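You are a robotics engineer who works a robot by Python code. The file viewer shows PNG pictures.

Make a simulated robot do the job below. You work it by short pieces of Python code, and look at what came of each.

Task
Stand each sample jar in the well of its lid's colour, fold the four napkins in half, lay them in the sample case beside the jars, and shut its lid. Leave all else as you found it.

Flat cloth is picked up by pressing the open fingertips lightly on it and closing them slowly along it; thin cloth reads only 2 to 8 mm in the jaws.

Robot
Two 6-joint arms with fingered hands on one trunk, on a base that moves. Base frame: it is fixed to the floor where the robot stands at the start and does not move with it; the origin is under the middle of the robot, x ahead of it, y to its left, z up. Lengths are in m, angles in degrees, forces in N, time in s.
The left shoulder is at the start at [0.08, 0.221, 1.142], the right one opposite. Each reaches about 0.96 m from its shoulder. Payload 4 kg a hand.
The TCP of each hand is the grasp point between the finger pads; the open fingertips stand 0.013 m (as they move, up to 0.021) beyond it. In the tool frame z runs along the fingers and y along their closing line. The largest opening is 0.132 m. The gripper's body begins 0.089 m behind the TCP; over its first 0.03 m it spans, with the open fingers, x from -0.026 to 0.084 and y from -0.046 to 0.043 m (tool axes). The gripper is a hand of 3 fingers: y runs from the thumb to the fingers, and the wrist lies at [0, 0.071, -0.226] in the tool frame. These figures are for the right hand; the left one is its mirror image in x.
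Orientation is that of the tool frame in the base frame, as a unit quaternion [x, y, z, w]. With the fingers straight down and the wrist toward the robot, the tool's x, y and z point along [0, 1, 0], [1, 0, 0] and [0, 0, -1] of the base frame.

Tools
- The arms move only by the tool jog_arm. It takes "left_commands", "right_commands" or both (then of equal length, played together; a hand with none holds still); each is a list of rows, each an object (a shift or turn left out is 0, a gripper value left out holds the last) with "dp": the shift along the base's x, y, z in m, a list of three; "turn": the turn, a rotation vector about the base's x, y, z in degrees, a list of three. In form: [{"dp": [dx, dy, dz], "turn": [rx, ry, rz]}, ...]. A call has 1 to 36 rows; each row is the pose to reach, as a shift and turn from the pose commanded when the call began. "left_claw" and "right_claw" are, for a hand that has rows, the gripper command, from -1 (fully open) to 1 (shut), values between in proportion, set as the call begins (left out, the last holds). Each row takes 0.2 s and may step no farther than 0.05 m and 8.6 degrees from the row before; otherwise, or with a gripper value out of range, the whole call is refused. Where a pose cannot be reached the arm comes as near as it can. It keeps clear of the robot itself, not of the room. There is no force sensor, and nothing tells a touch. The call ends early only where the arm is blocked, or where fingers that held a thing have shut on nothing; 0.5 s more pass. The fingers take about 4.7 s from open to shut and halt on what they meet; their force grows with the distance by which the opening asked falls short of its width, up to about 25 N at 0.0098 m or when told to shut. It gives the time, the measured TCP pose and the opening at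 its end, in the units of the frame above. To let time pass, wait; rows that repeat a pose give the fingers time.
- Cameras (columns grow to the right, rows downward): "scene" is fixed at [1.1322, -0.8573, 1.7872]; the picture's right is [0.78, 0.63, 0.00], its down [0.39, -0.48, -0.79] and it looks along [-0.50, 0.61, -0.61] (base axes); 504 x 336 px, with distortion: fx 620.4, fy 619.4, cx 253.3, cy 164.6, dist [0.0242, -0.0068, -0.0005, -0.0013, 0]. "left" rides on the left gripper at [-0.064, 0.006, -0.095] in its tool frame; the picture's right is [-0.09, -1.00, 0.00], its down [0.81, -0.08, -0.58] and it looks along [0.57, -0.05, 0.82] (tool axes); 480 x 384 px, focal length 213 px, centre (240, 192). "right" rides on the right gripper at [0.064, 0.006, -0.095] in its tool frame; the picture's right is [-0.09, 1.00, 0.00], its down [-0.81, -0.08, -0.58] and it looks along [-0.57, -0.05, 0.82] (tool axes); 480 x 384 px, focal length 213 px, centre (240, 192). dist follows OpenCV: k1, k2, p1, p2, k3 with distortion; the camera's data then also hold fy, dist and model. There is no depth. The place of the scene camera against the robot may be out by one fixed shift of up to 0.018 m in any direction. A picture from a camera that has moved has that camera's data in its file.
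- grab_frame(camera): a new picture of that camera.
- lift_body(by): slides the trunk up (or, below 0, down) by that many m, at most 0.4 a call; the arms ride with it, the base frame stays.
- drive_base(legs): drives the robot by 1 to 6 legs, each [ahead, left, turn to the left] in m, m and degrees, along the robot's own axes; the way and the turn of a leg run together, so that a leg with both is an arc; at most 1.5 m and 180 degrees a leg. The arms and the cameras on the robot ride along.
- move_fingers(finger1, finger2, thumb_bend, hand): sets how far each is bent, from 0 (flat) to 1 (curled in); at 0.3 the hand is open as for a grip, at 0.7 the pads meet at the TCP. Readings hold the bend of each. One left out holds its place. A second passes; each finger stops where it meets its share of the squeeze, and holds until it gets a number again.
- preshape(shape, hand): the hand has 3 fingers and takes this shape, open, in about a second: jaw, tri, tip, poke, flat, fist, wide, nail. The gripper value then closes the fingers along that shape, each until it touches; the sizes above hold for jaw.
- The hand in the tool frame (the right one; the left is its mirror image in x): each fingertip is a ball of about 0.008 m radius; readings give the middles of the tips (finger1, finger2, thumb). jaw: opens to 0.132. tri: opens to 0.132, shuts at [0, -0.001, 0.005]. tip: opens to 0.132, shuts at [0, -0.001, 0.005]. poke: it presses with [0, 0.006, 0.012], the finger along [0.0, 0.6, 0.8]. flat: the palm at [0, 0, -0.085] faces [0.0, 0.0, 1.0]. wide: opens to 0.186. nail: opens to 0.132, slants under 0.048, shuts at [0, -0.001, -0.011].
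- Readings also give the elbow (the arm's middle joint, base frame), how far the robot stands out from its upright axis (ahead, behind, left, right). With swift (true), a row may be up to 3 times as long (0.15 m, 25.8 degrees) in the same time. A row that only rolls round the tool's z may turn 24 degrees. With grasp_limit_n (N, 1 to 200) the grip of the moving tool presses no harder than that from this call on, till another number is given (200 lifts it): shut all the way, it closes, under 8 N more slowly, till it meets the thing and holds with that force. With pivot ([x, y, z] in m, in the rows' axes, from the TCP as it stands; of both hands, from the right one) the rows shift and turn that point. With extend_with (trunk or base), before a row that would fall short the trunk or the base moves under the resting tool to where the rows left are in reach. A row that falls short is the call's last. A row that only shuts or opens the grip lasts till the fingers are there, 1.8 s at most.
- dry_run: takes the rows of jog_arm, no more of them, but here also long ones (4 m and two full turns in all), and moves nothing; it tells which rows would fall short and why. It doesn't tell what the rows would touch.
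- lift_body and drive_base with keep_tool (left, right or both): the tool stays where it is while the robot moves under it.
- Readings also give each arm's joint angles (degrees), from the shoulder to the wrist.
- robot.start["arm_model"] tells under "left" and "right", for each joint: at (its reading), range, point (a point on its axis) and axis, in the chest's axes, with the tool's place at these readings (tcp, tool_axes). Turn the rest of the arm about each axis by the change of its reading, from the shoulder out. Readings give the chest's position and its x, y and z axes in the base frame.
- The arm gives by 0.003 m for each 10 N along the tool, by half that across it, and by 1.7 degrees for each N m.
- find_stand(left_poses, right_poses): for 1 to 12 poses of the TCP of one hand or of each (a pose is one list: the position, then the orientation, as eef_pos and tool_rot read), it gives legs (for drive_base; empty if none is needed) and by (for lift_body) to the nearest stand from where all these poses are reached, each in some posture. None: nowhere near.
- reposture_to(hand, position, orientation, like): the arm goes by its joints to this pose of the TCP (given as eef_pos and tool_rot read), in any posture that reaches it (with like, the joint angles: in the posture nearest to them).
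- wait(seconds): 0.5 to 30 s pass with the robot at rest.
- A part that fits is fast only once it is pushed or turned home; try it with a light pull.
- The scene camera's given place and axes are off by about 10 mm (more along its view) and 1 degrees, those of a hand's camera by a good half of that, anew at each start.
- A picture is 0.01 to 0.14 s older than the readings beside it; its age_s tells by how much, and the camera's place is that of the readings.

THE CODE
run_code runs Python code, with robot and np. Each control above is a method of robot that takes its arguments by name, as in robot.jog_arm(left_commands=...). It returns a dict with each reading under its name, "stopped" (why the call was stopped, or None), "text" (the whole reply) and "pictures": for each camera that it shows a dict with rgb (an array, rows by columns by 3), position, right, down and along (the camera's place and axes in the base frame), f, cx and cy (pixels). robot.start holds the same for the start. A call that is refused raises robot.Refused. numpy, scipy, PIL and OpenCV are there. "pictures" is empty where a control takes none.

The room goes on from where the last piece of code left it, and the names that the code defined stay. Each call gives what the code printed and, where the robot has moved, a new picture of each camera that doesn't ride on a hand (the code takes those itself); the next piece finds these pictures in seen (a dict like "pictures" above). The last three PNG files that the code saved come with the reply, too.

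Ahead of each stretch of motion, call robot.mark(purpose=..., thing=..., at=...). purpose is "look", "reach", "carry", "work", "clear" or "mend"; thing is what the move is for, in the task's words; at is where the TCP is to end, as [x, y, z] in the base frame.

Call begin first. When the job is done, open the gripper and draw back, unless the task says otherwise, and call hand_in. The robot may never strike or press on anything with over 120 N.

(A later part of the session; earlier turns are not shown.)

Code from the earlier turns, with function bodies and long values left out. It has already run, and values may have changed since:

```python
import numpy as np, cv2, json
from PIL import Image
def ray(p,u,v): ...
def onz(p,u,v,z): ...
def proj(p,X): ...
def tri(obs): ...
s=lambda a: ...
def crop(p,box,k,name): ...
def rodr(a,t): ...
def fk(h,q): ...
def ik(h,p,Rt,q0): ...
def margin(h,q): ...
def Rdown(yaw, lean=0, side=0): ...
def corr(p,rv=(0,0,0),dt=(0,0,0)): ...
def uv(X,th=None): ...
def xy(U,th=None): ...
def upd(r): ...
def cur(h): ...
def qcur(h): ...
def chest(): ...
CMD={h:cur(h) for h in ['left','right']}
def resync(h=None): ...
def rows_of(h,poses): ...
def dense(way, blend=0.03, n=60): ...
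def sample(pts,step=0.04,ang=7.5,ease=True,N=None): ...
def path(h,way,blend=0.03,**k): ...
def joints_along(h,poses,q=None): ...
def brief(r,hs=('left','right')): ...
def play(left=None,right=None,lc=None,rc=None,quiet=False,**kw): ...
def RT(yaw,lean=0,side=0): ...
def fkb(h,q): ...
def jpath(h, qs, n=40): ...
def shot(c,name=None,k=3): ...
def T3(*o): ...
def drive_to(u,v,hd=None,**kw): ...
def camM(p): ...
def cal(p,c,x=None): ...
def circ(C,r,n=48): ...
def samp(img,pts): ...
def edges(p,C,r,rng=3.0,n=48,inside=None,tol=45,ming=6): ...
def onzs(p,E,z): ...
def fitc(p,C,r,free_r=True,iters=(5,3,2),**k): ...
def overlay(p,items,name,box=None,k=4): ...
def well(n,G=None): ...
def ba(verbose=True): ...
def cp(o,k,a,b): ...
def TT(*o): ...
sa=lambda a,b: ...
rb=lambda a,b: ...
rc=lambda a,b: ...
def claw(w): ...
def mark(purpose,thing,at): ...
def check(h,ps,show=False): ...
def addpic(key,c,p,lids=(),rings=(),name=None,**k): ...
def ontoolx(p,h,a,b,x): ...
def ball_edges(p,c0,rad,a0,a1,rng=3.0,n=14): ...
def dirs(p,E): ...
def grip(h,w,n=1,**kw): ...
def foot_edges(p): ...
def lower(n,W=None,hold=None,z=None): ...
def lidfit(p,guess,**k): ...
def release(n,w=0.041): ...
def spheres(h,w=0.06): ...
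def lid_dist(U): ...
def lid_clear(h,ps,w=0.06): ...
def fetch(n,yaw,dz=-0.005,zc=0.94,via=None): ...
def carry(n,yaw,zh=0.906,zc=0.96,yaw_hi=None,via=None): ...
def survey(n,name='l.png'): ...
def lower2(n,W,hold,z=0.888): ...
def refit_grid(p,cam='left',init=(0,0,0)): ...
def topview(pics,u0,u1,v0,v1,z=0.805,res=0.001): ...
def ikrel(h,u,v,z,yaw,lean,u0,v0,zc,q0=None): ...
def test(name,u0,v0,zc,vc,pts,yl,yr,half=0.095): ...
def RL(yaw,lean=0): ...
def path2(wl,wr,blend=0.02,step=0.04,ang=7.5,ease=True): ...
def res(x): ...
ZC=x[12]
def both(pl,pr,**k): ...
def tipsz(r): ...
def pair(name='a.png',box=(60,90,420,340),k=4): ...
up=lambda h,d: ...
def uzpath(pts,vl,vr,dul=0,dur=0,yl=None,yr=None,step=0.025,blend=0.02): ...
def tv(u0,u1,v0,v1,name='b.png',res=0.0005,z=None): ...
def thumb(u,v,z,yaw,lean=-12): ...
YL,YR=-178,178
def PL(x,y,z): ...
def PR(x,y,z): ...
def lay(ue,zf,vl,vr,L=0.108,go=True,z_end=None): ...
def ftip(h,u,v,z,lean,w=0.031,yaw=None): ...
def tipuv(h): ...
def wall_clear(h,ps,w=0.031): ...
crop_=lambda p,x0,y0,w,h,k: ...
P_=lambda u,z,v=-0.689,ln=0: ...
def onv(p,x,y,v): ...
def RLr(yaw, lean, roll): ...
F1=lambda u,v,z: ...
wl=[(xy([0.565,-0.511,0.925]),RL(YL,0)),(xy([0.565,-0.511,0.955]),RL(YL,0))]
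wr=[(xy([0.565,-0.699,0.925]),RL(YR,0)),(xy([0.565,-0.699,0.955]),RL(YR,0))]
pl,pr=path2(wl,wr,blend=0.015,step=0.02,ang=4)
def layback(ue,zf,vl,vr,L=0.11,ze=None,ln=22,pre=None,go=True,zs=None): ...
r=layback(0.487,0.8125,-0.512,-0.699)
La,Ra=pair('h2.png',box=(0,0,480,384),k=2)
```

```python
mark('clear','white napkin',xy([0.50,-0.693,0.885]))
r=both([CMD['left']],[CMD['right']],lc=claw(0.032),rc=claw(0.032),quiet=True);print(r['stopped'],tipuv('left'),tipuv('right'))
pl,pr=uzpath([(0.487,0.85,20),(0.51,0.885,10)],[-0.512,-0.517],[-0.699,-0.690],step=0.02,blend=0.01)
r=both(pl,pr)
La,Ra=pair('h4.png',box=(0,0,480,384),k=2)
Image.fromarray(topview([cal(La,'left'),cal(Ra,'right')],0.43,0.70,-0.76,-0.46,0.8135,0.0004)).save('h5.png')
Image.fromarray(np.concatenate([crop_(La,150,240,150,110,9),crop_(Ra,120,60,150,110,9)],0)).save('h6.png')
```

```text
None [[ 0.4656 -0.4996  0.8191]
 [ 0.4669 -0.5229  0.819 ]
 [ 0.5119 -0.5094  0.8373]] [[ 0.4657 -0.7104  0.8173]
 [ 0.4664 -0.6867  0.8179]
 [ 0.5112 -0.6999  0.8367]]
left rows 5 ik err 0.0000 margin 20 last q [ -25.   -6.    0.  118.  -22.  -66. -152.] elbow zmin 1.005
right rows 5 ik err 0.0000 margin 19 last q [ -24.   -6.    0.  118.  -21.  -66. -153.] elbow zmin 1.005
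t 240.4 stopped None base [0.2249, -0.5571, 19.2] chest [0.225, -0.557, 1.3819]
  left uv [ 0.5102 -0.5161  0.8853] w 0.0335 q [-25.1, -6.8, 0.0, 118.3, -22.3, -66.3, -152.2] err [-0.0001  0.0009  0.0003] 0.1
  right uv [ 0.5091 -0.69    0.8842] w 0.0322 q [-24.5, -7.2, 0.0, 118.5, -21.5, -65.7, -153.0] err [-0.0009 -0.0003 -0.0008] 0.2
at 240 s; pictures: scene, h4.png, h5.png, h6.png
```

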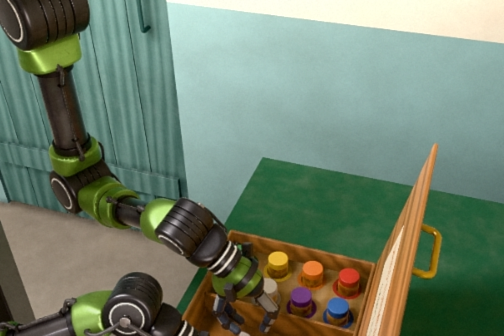

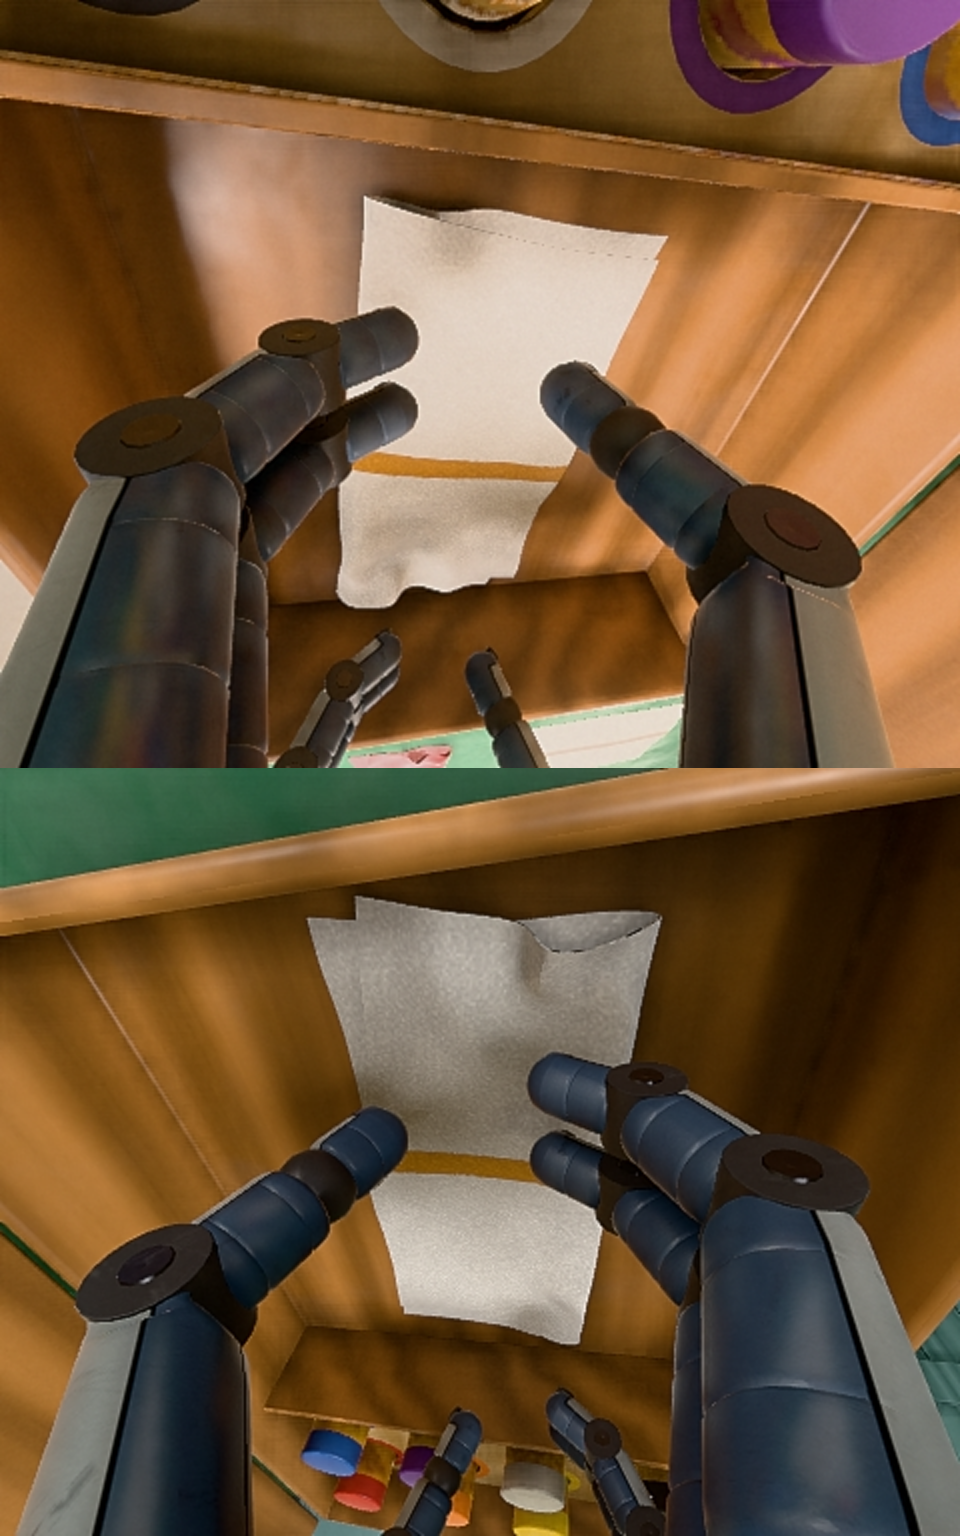

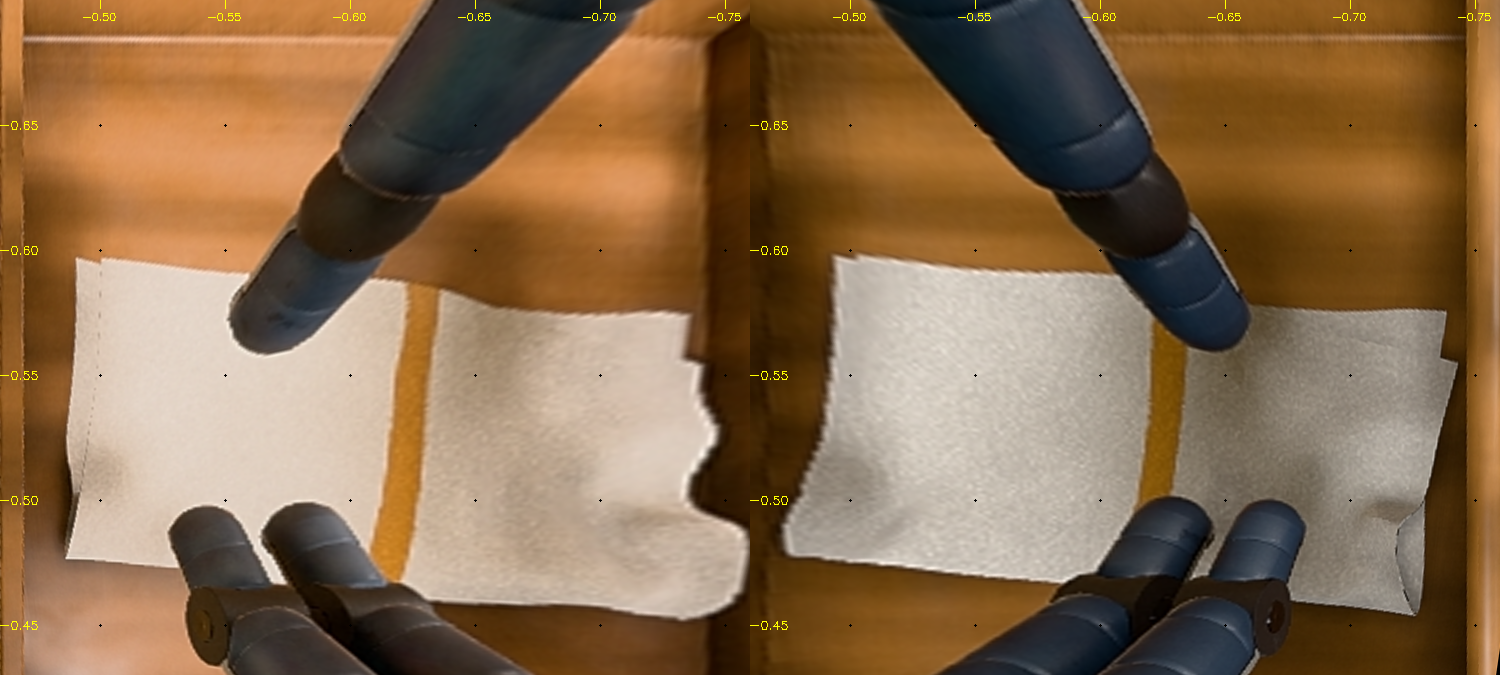

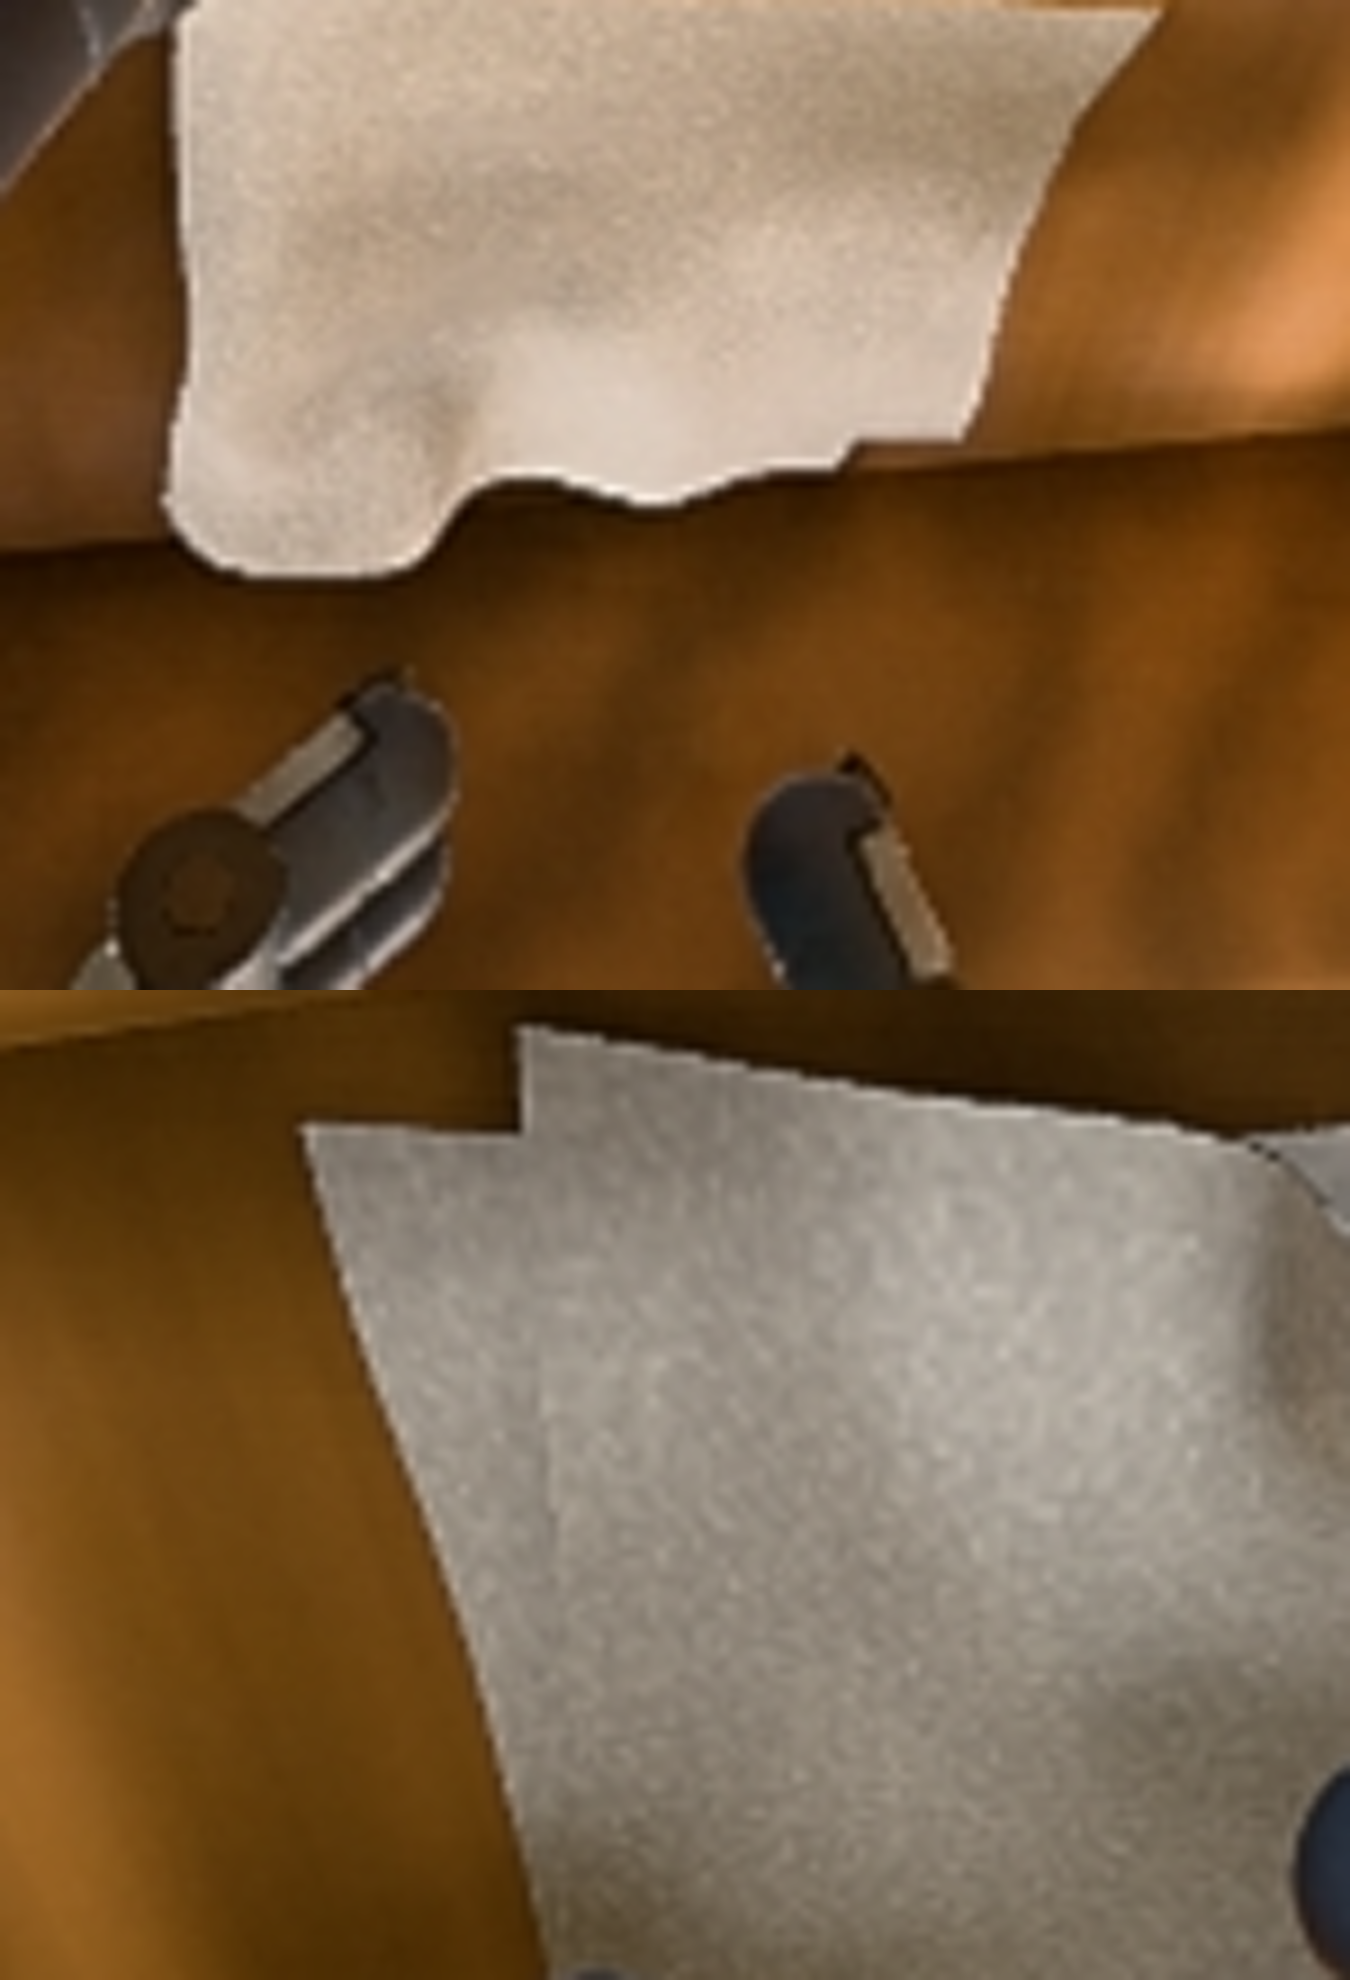

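```python
mark('reach','blue napkin',xy([0.787,-0.855,0.93]))
pl,pr=uzpath([(0.51,0.945,0)],-0.516,-0.686,step=0.03)
r=both(pl,pr,lc=claw(0.042),rc=claw(0.042))
r=drive_to(0.188,-0.946)
La,Ra=pair('h7.png',box=(0,0,480,384),k=2)
Image.fromarray(topview([cal(La,'left'),cal(Ra,'right')],0.62,0.95,-1.12,-0.74,ZC,0.0005)).save('h8.png')
```

```text
left rows 4 ik err 0.0000 margin 12 last q [ -22.    3.    0.  121.  -15.  -87. -160.] elbow zmin 1.005
right rows 4 ik err 0.0000 margin 12 last q [ -22.    3.    0.  121.  -15.  -87. -160.] elbow zmin 1.005
t 241.6 stopped None base [0.2249, -0.5571, 19.2] chest [0.2257, -0.5568, 1.3819]
  left uv [ 0.5097 -0.5153  0.9454] w 0.0425 q [-22.4, 2.7, 0.0, 121.8, -15.4, -87.1, -159.9] err [-0.0005  0.0006  0.0004] 0.1
  right uv [ 0.509  -0.686   0.9441] w 0.0418 q [-22.7, 2.9, 0.0, 121.4, -15.5, -87.1, -160.0] err [-0.0009 -0.0003 -0.0009] 0.1
leg [0.16251472244721352, -0.3455228210660612, 0.18264381133296936]
t 244.5 stopped None base [0.4874, -0.8241, 19.7] chest [0.4903, -0.8244, 1.3819]
  left uv [ 0.6697 -0.8538  0.9451] w 0.0425 q [-22.3, 2.8, 0.0, 121.7, -15.5, -87.1, -159.9] err [0. 0. 0.] 0.0
  right uv [ 0.6697 -1.0245  0.9436] w 0.0418 q [-22.7, 2.9, 0.0, 121.4, -15.5, -87.0, -160.1] err [0. 0. 0.] 0.0
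base uv [ 0.1844 -0.9395  0.    ] [[0.9425, 0.3343, -0.0024], [-0.3343, 0.9425, 0.0007], [0.0025, 0.0001, 1.0]]
at 244 s; pictures: scene, h7.png, h8.png
```

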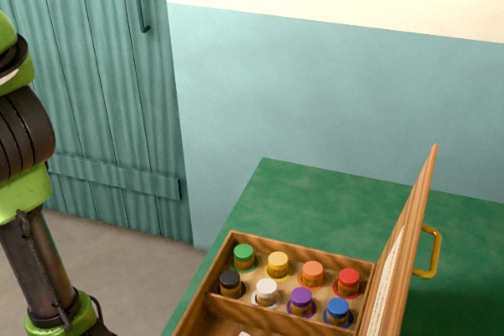

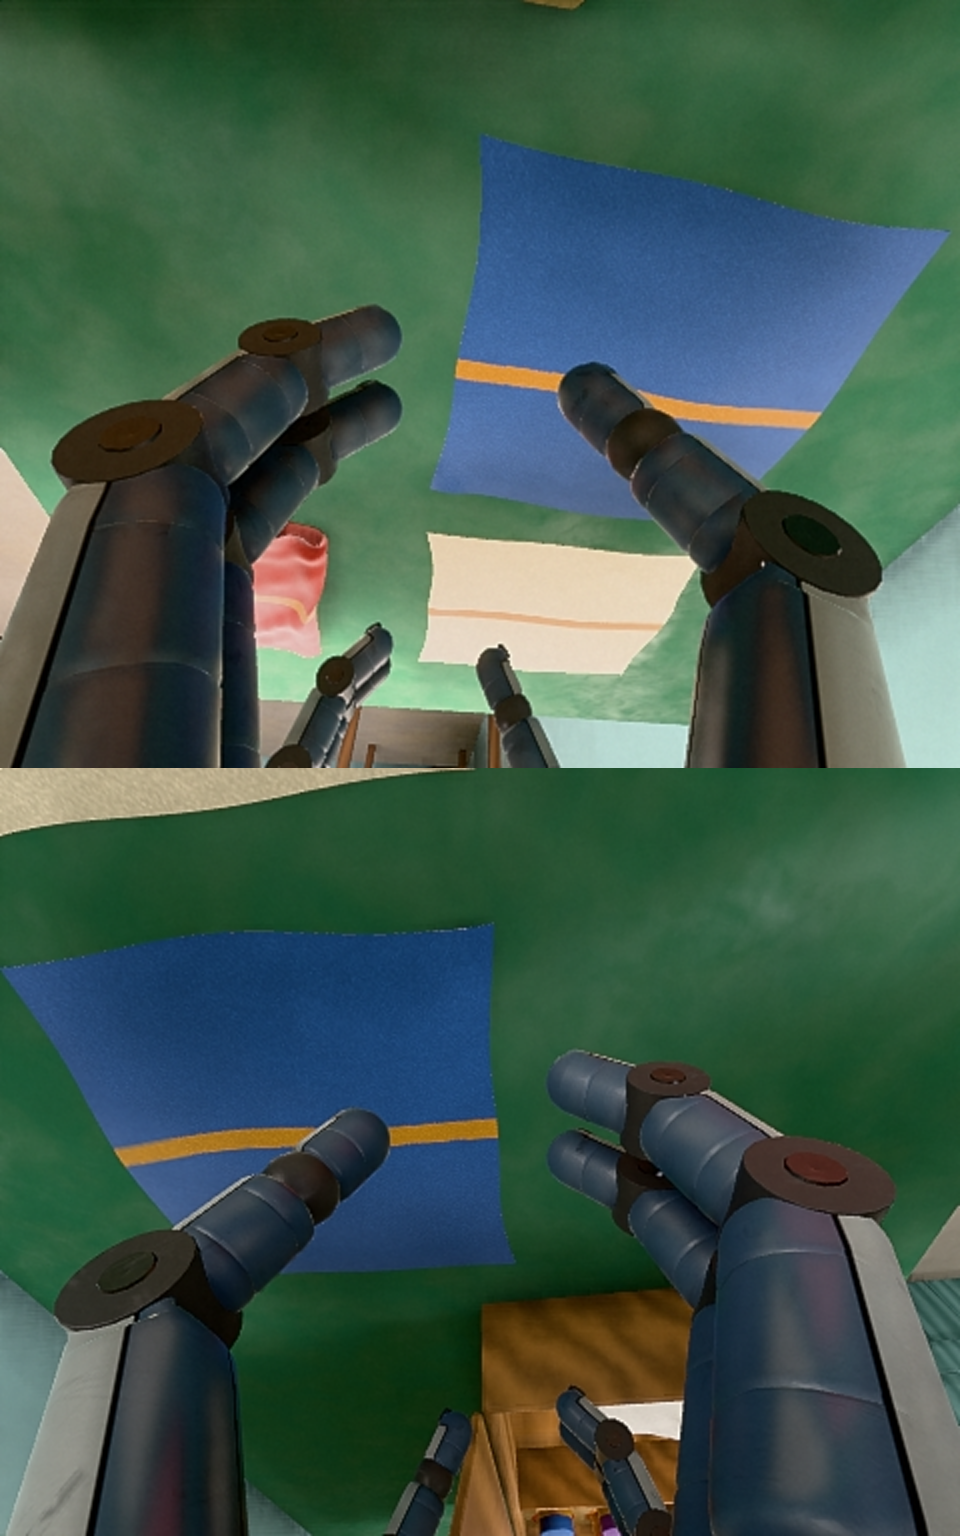

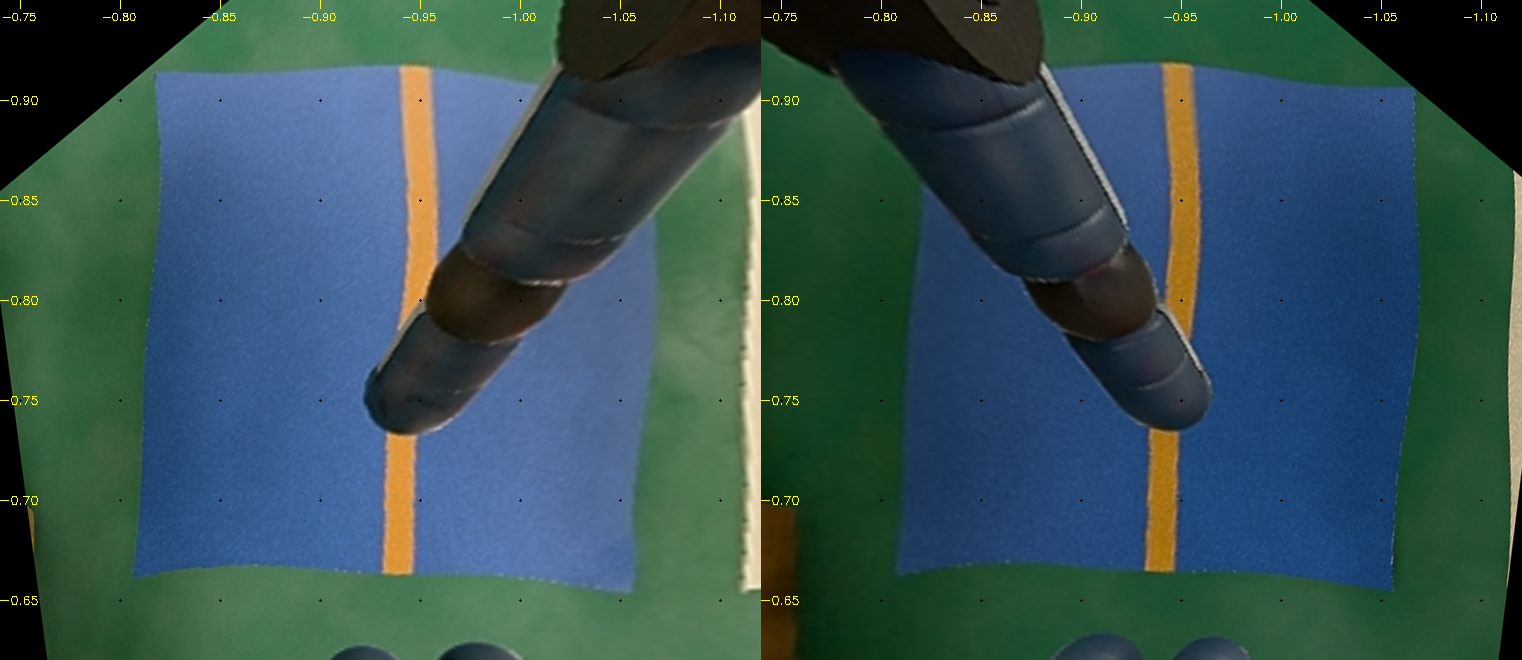

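```python
mark('reach','blue napkin',xy([0.789,-0.852,0.8115]))
pl,pr=uzpath([(0.785,0.875,0),(0.789,0.835,0),(0.789,0.8115,0)],[-0.858,-0.852,-0.852],[-1.034,-1.035,-1.035],dur=-0.0075,step=0.028,blend=0.03)
print(lid_clear('left',pl,0.042))
r=both(pl,pr);tipsz(r)
mark('work','blue napkin',xy([0.789,-0.852,0.8115]))
r=both([CMD['left']],[CMD['right']],lc=1,rc=1);tipsz(r)
La,Ra=pair('i1.png',box=(60,60,420,340),k=3)
```

```text
left rows 9 ik err 0.0000 margin 12 last q [ -16.   14.    0.   83.  -14.  -60. -159.] elbow zmin 1.011
right rows 9 ik err 0.0000 margin 11 last q [ -16.   13.    0.   85.  -13.  -60. -159.] elbow zmin 1.011
0.015290526533993196
t 246.7 stopped None base [0.4874, -0.8241, 19.7] chest [0.488, -0.8242, 1.3822]
  left uv [ 0.7881 -0.8512  0.8146] w 0.0431 q [-16.6, 14.1, 0.0, 84.3, -13.8, -60.5, -158.5] err [-0.0011  0.0005  0.0031] 0.3
  right uv [ 0.7809 -1.0344  0.8151] w 0.0425 q [-16.1, 12.6, 0.0, 86.4, -13.4, -60.9, -159.1] err [-0.0008  0.0004  0.0036] 0.4
   left cmd z 0.8115 meas z 0.8146 w 0.0431 bend [0.57, 0.58, 0.57] tips [[-0.0115, 0.0289, 0.0054], [0.0129, 0.0295, 0.0043], [0.0, -0.0301, 0.0039]]
   right cmd z 0.8115 meas z 0.8151 w 0.0425 bend [0.57, 0.58, 0.57] tips [[0.0117, 0.0287, 0.0052], [-0.0118, 0.0291, 0.0046], [-0.0007, -0.0301, 0.0038]]
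STOPPED time_s: 250.6
left_eef_pos: [1.0273, -0.5396, 0.8138]
left_tool_rot: [0.828, -0.561, 0.001, 0.0]
left_grip_width: 0.0015
left_shape: jaw
left_bend: [0.66, 0.71, 0.71]
left_fingertips: [[-0.012, 0.0161, 0.0015], [0.0129, 0.0066, 0.0037], [0.0007, 0.0052, 0.0]]
left_joint angles: [-16.6, 14.1, 0.0, 84.3, -13.7, -60.5, -158.4]
left_elbow: [0.616, -0.583, 1.027]
right_eef_pos: [1.0816, -0.7145, 0.8157]
right_tool_rot: [0.805, -0.593, -0.001, 0.001]
right_grip_width: 0.0
right_shape: jaw
right_bend: [0.68, 0.72, 0.7]
right_fingertips: [[0.0114, 0.0115, 0.0061], [-0.0118, 0.0002, 0.0067], [0.0001, -0.009, 0.004]]
right_joint angles: [-16.1, 12.8, 0.0, 86.5, -13.4, -61.4, -159.2]
right_elbow: [0.734, -0.936, 1.025]
left joints allow a turn about the tool's z of: [10.0, -110.0]
right joints allow a turn about the tool's z of: [110.0, -10.0]
trunk travel left (down, up): [-0.635, 0.205]
robot x, y, heading: [0.4874, -0.8241, 19.7]
stands out: [0.65, 0.29, 0.31, 0.31]
chest position: [0.4888, -0.8239, 1.3818]
chest axes: [[0.9424, 0.3344, -0.0014], [-0.3344, 0.9424, -0.0001], [0.0013, 0.0005, 1.0]]
stopped in row 1 (right hand): the held thing left the tool; the commanded pose is now the measured one
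t 250.6 stopped stopped in row 1 (right hand): the held thing left the tool; the commanded pose is now the measured one base [0.4874, -0.8241, 19.7] chest [0.4888, -0.8239, 1.3818]
  left uv [ 0.7883 -0.8516  0.8138] w 0.0015 q [-16.6, 14.1, 0.0, 84.3, -13.7, -60.5, -158.4] err [0. 0. 0.] 0.0
  right uv [ 0.7811 -1.0346  0.8157] w 0.0 q [-16.1, 12.8, 0.0, 86.5, -13.4, -61.4, -159.2] err [0. 0. 0.] 0.0
   left cmd z 0.8138 meas z 0.8138 w 0.0015 bend [0.66, 0.71, 0.71] tips [[-0.012, 0.0161, 0.0015], [0.0129, 0.0066, 0.0037], [0.0007, 0.0052, 0.0]]
   right cmd z 0.8157 meas z 0.8157 w 0.0 bend [0.68, 0.72, 0.7] tips [[0.0114, 0.0115, 0.0061], [-0.0118, 0.0002, 0.0067], [0.0001, -0.009, 0.004]]
at 251 s; pictures: scene, i1.png
```

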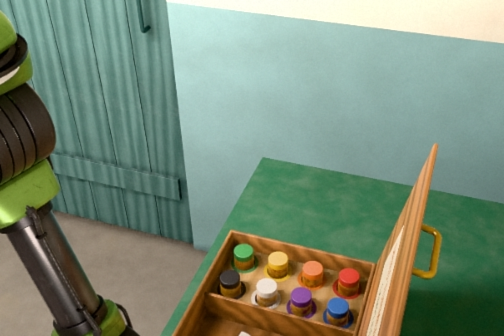

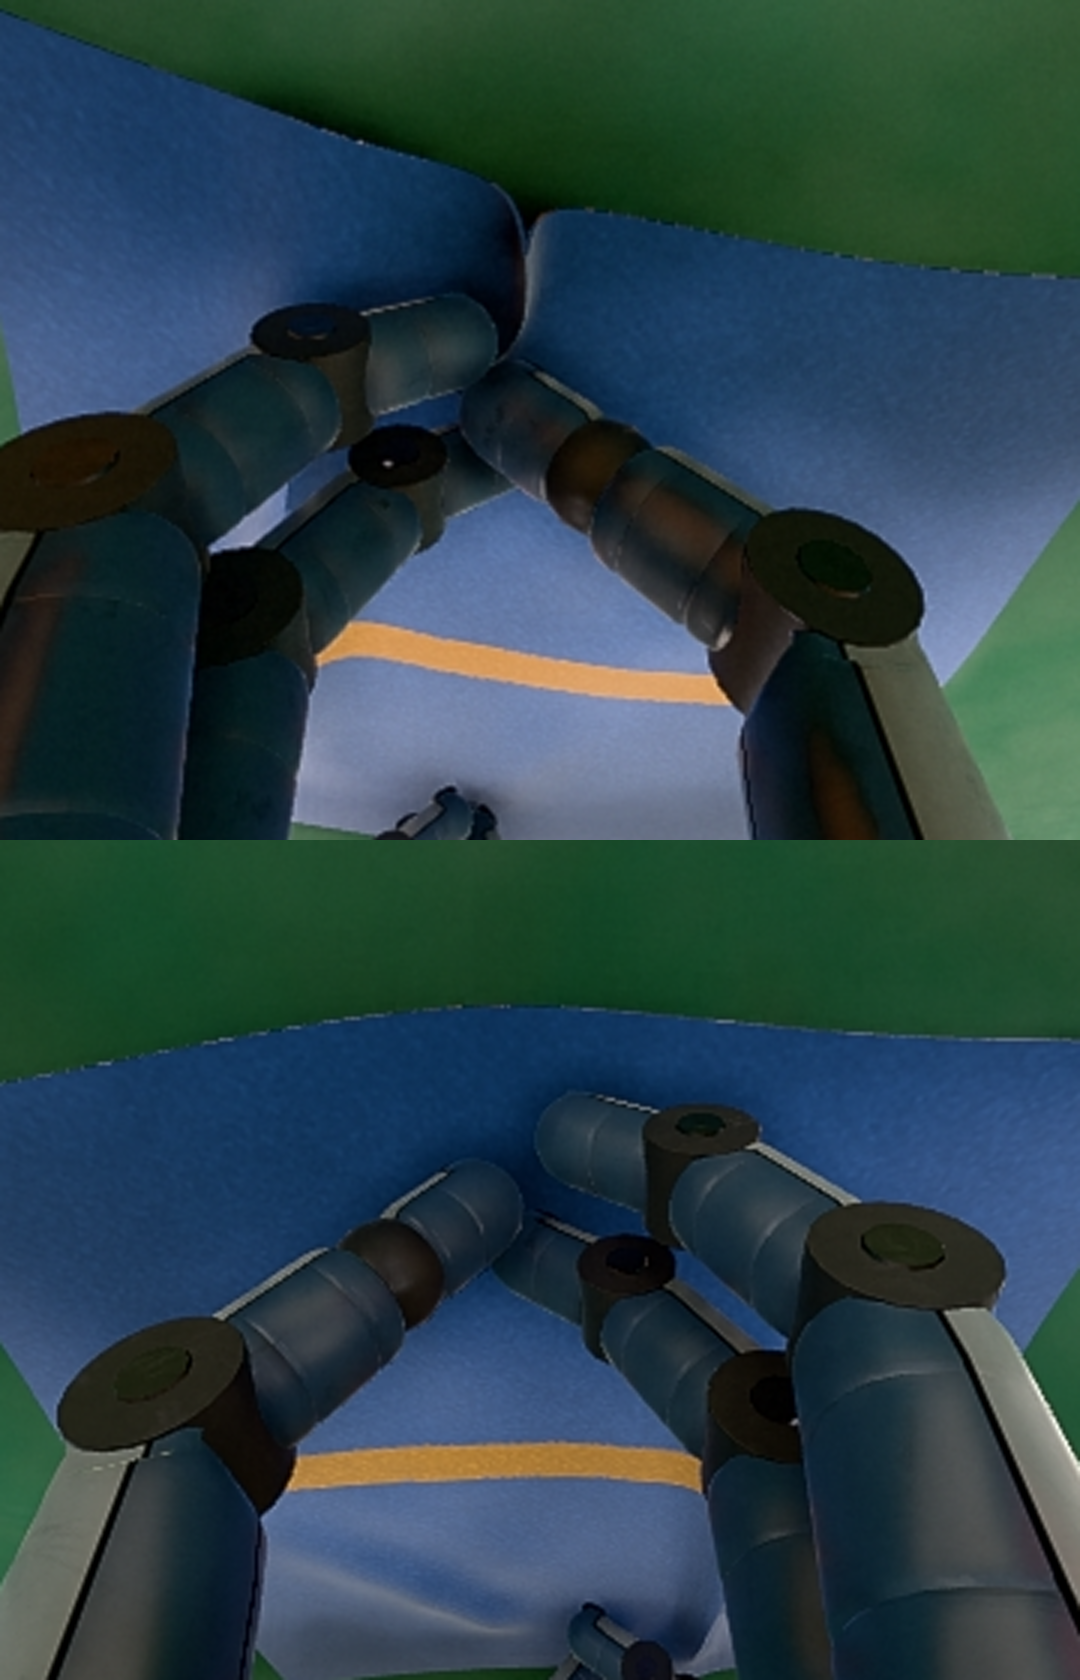

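```python
La,Ra=pair('i2.png',box=(0,0,480,384),k=2)
def bright(im,g=0.6): return (255*(im/255.)**g).astype(np.uint8)
Image.fromarray(bright(topview([cal(La,'left'),cal(Ra,'right')],0.62,0.95,-1.12,-0.76,ZC,0.0005))).save('i3.png')
print(tipuv('left'),tipuv('right'))
```

```text
[[ 0.7717 -0.8402  0.8123]
 [ 0.7822 -0.8647  0.8101]
 [ 0.7831 -0.8525  0.8138]] [[ 0.7691 -1.0455  0.8096]
 [ 0.7813 -1.0228  0.809 ]
 [ 0.79   -1.035   0.8117]]
at 251 s; pictures: i2.png, i3.png
```

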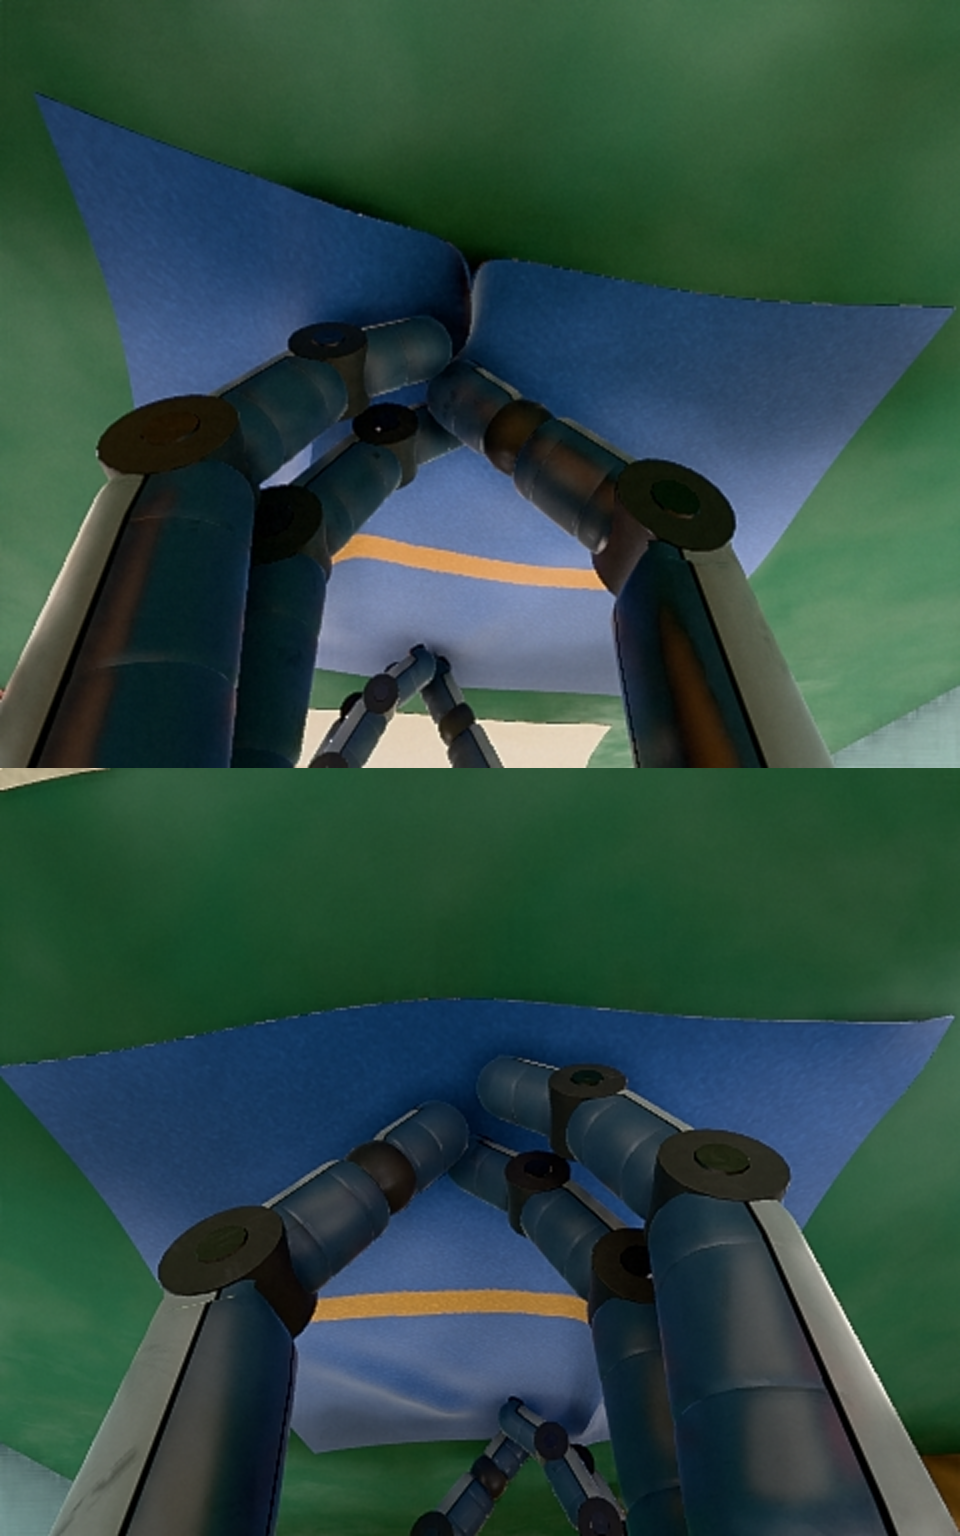

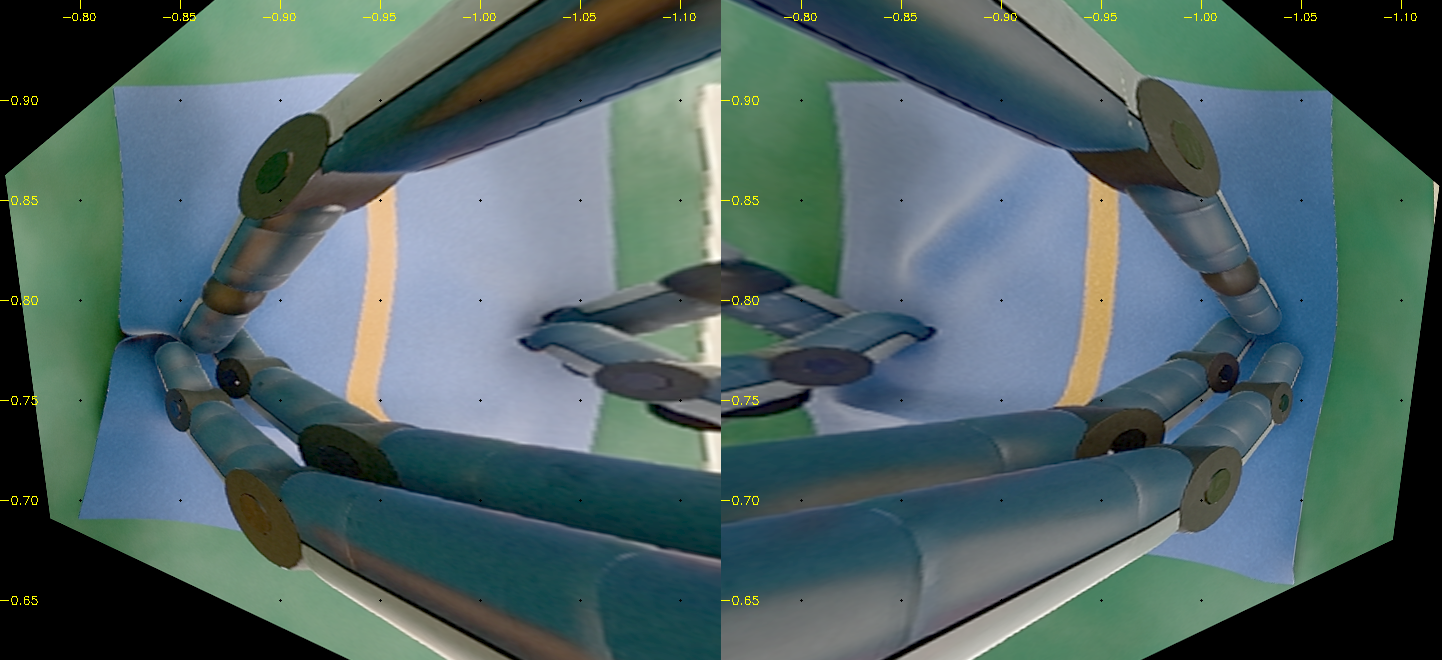

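```python
mark('mend','blue napkin',xy([0.789,-0.853,0.85]))
pl,pr=uzpath([(0.789,0.8150,-1)],-0.852,-1.035,dur=-0.0075,step=0.02)
r=both(pl[-1:],pr[-1:],lc=claw(0.046),rc=claw(0.046),quiet=True);print(r['stopped'])
r=both([CMD['left']]*4,[CMD['right']]*4,quiet=True)
pl,pr=uzpath([(0.789,0.855,-1.5)],-0.853,-1.030,dur=-0.0075,step=0.02)
r=both(pl,pr);tipsz(r)
La,Ra=pair('i4.png',box=(0,0,480,384),k=2)
Image.fromarray(bright(topview([cal(La,'left'),cal(Ra,'right')],0.62,0.95,-1.12,-0.76,ZC,0.0005))).save('i5.png')
Image.fromarray(bright(np.concatenate([crop_(La,140,270,150,110,9),crop_(Ra,190,270,150,110,9)],0))).save('i6.png')
```

```text
left rows 1 ik err 0.0000 margin 13 last q [ -16.   15.    0.   83.  -13.  -61. -159.] elbow zmin 1.031
right rows 1 ik err 0.0000 margin 12 last q [ -16.   14.    0.   85.  -13.  -62. -160.] elbow zmin 1.027
None
left rows 4 ik err 0.0000 margin 11 last q [ -16.   16.    0.   88.  -12.  -68. -161.] elbow zmin 1.031
right rows 4 ik err 0.0000 margin 11 last q [ -16.   15.    0.   90.  -12.  -69. -161.] elbow zmin 1.028
t 254.5 stopped None base [0.4874, -0.8241, 19.7] chest [0.4904, -0.8235, 1.3819]
  left uv [ 0.7889 -0.8528  0.8545] w 0.0453 q [-16.5, 15.7, 0.0, 89.4, -12.0, -68.4, -161.0] err [-0.0002  0.0002 -0.0005] 0.2
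  right uv [ 0.782  -1.03    0.8534] w 0.0465 q [-16.6, 14.2, 0.0, 91.2, -12.8, -68.4, -160.7] err [ 0.0005  0.0002 -0.0016] 0.4
   left cmd z 0.8550 meas z 0.8545 w 0.0453 bend [0.57, 0.56, 0.56] tips [[-0.0121, 0.0301, 0.005], [0.0118, 0.0308, 0.0065], [-0.0007, -0.0317, 0.0036]]
   right cmd z 0.8550 meas z 0.8534 w 0.0465 bend [0.56, 0.56, 0.56] tips [[0.012, 0.0311, 0.0056], [-0.012, 0.0309, 0.0047], [0.0003, -0.0316, 0.0034]]
at 254 s; pictures: scene, i4.png, i5.png, i6.png
```

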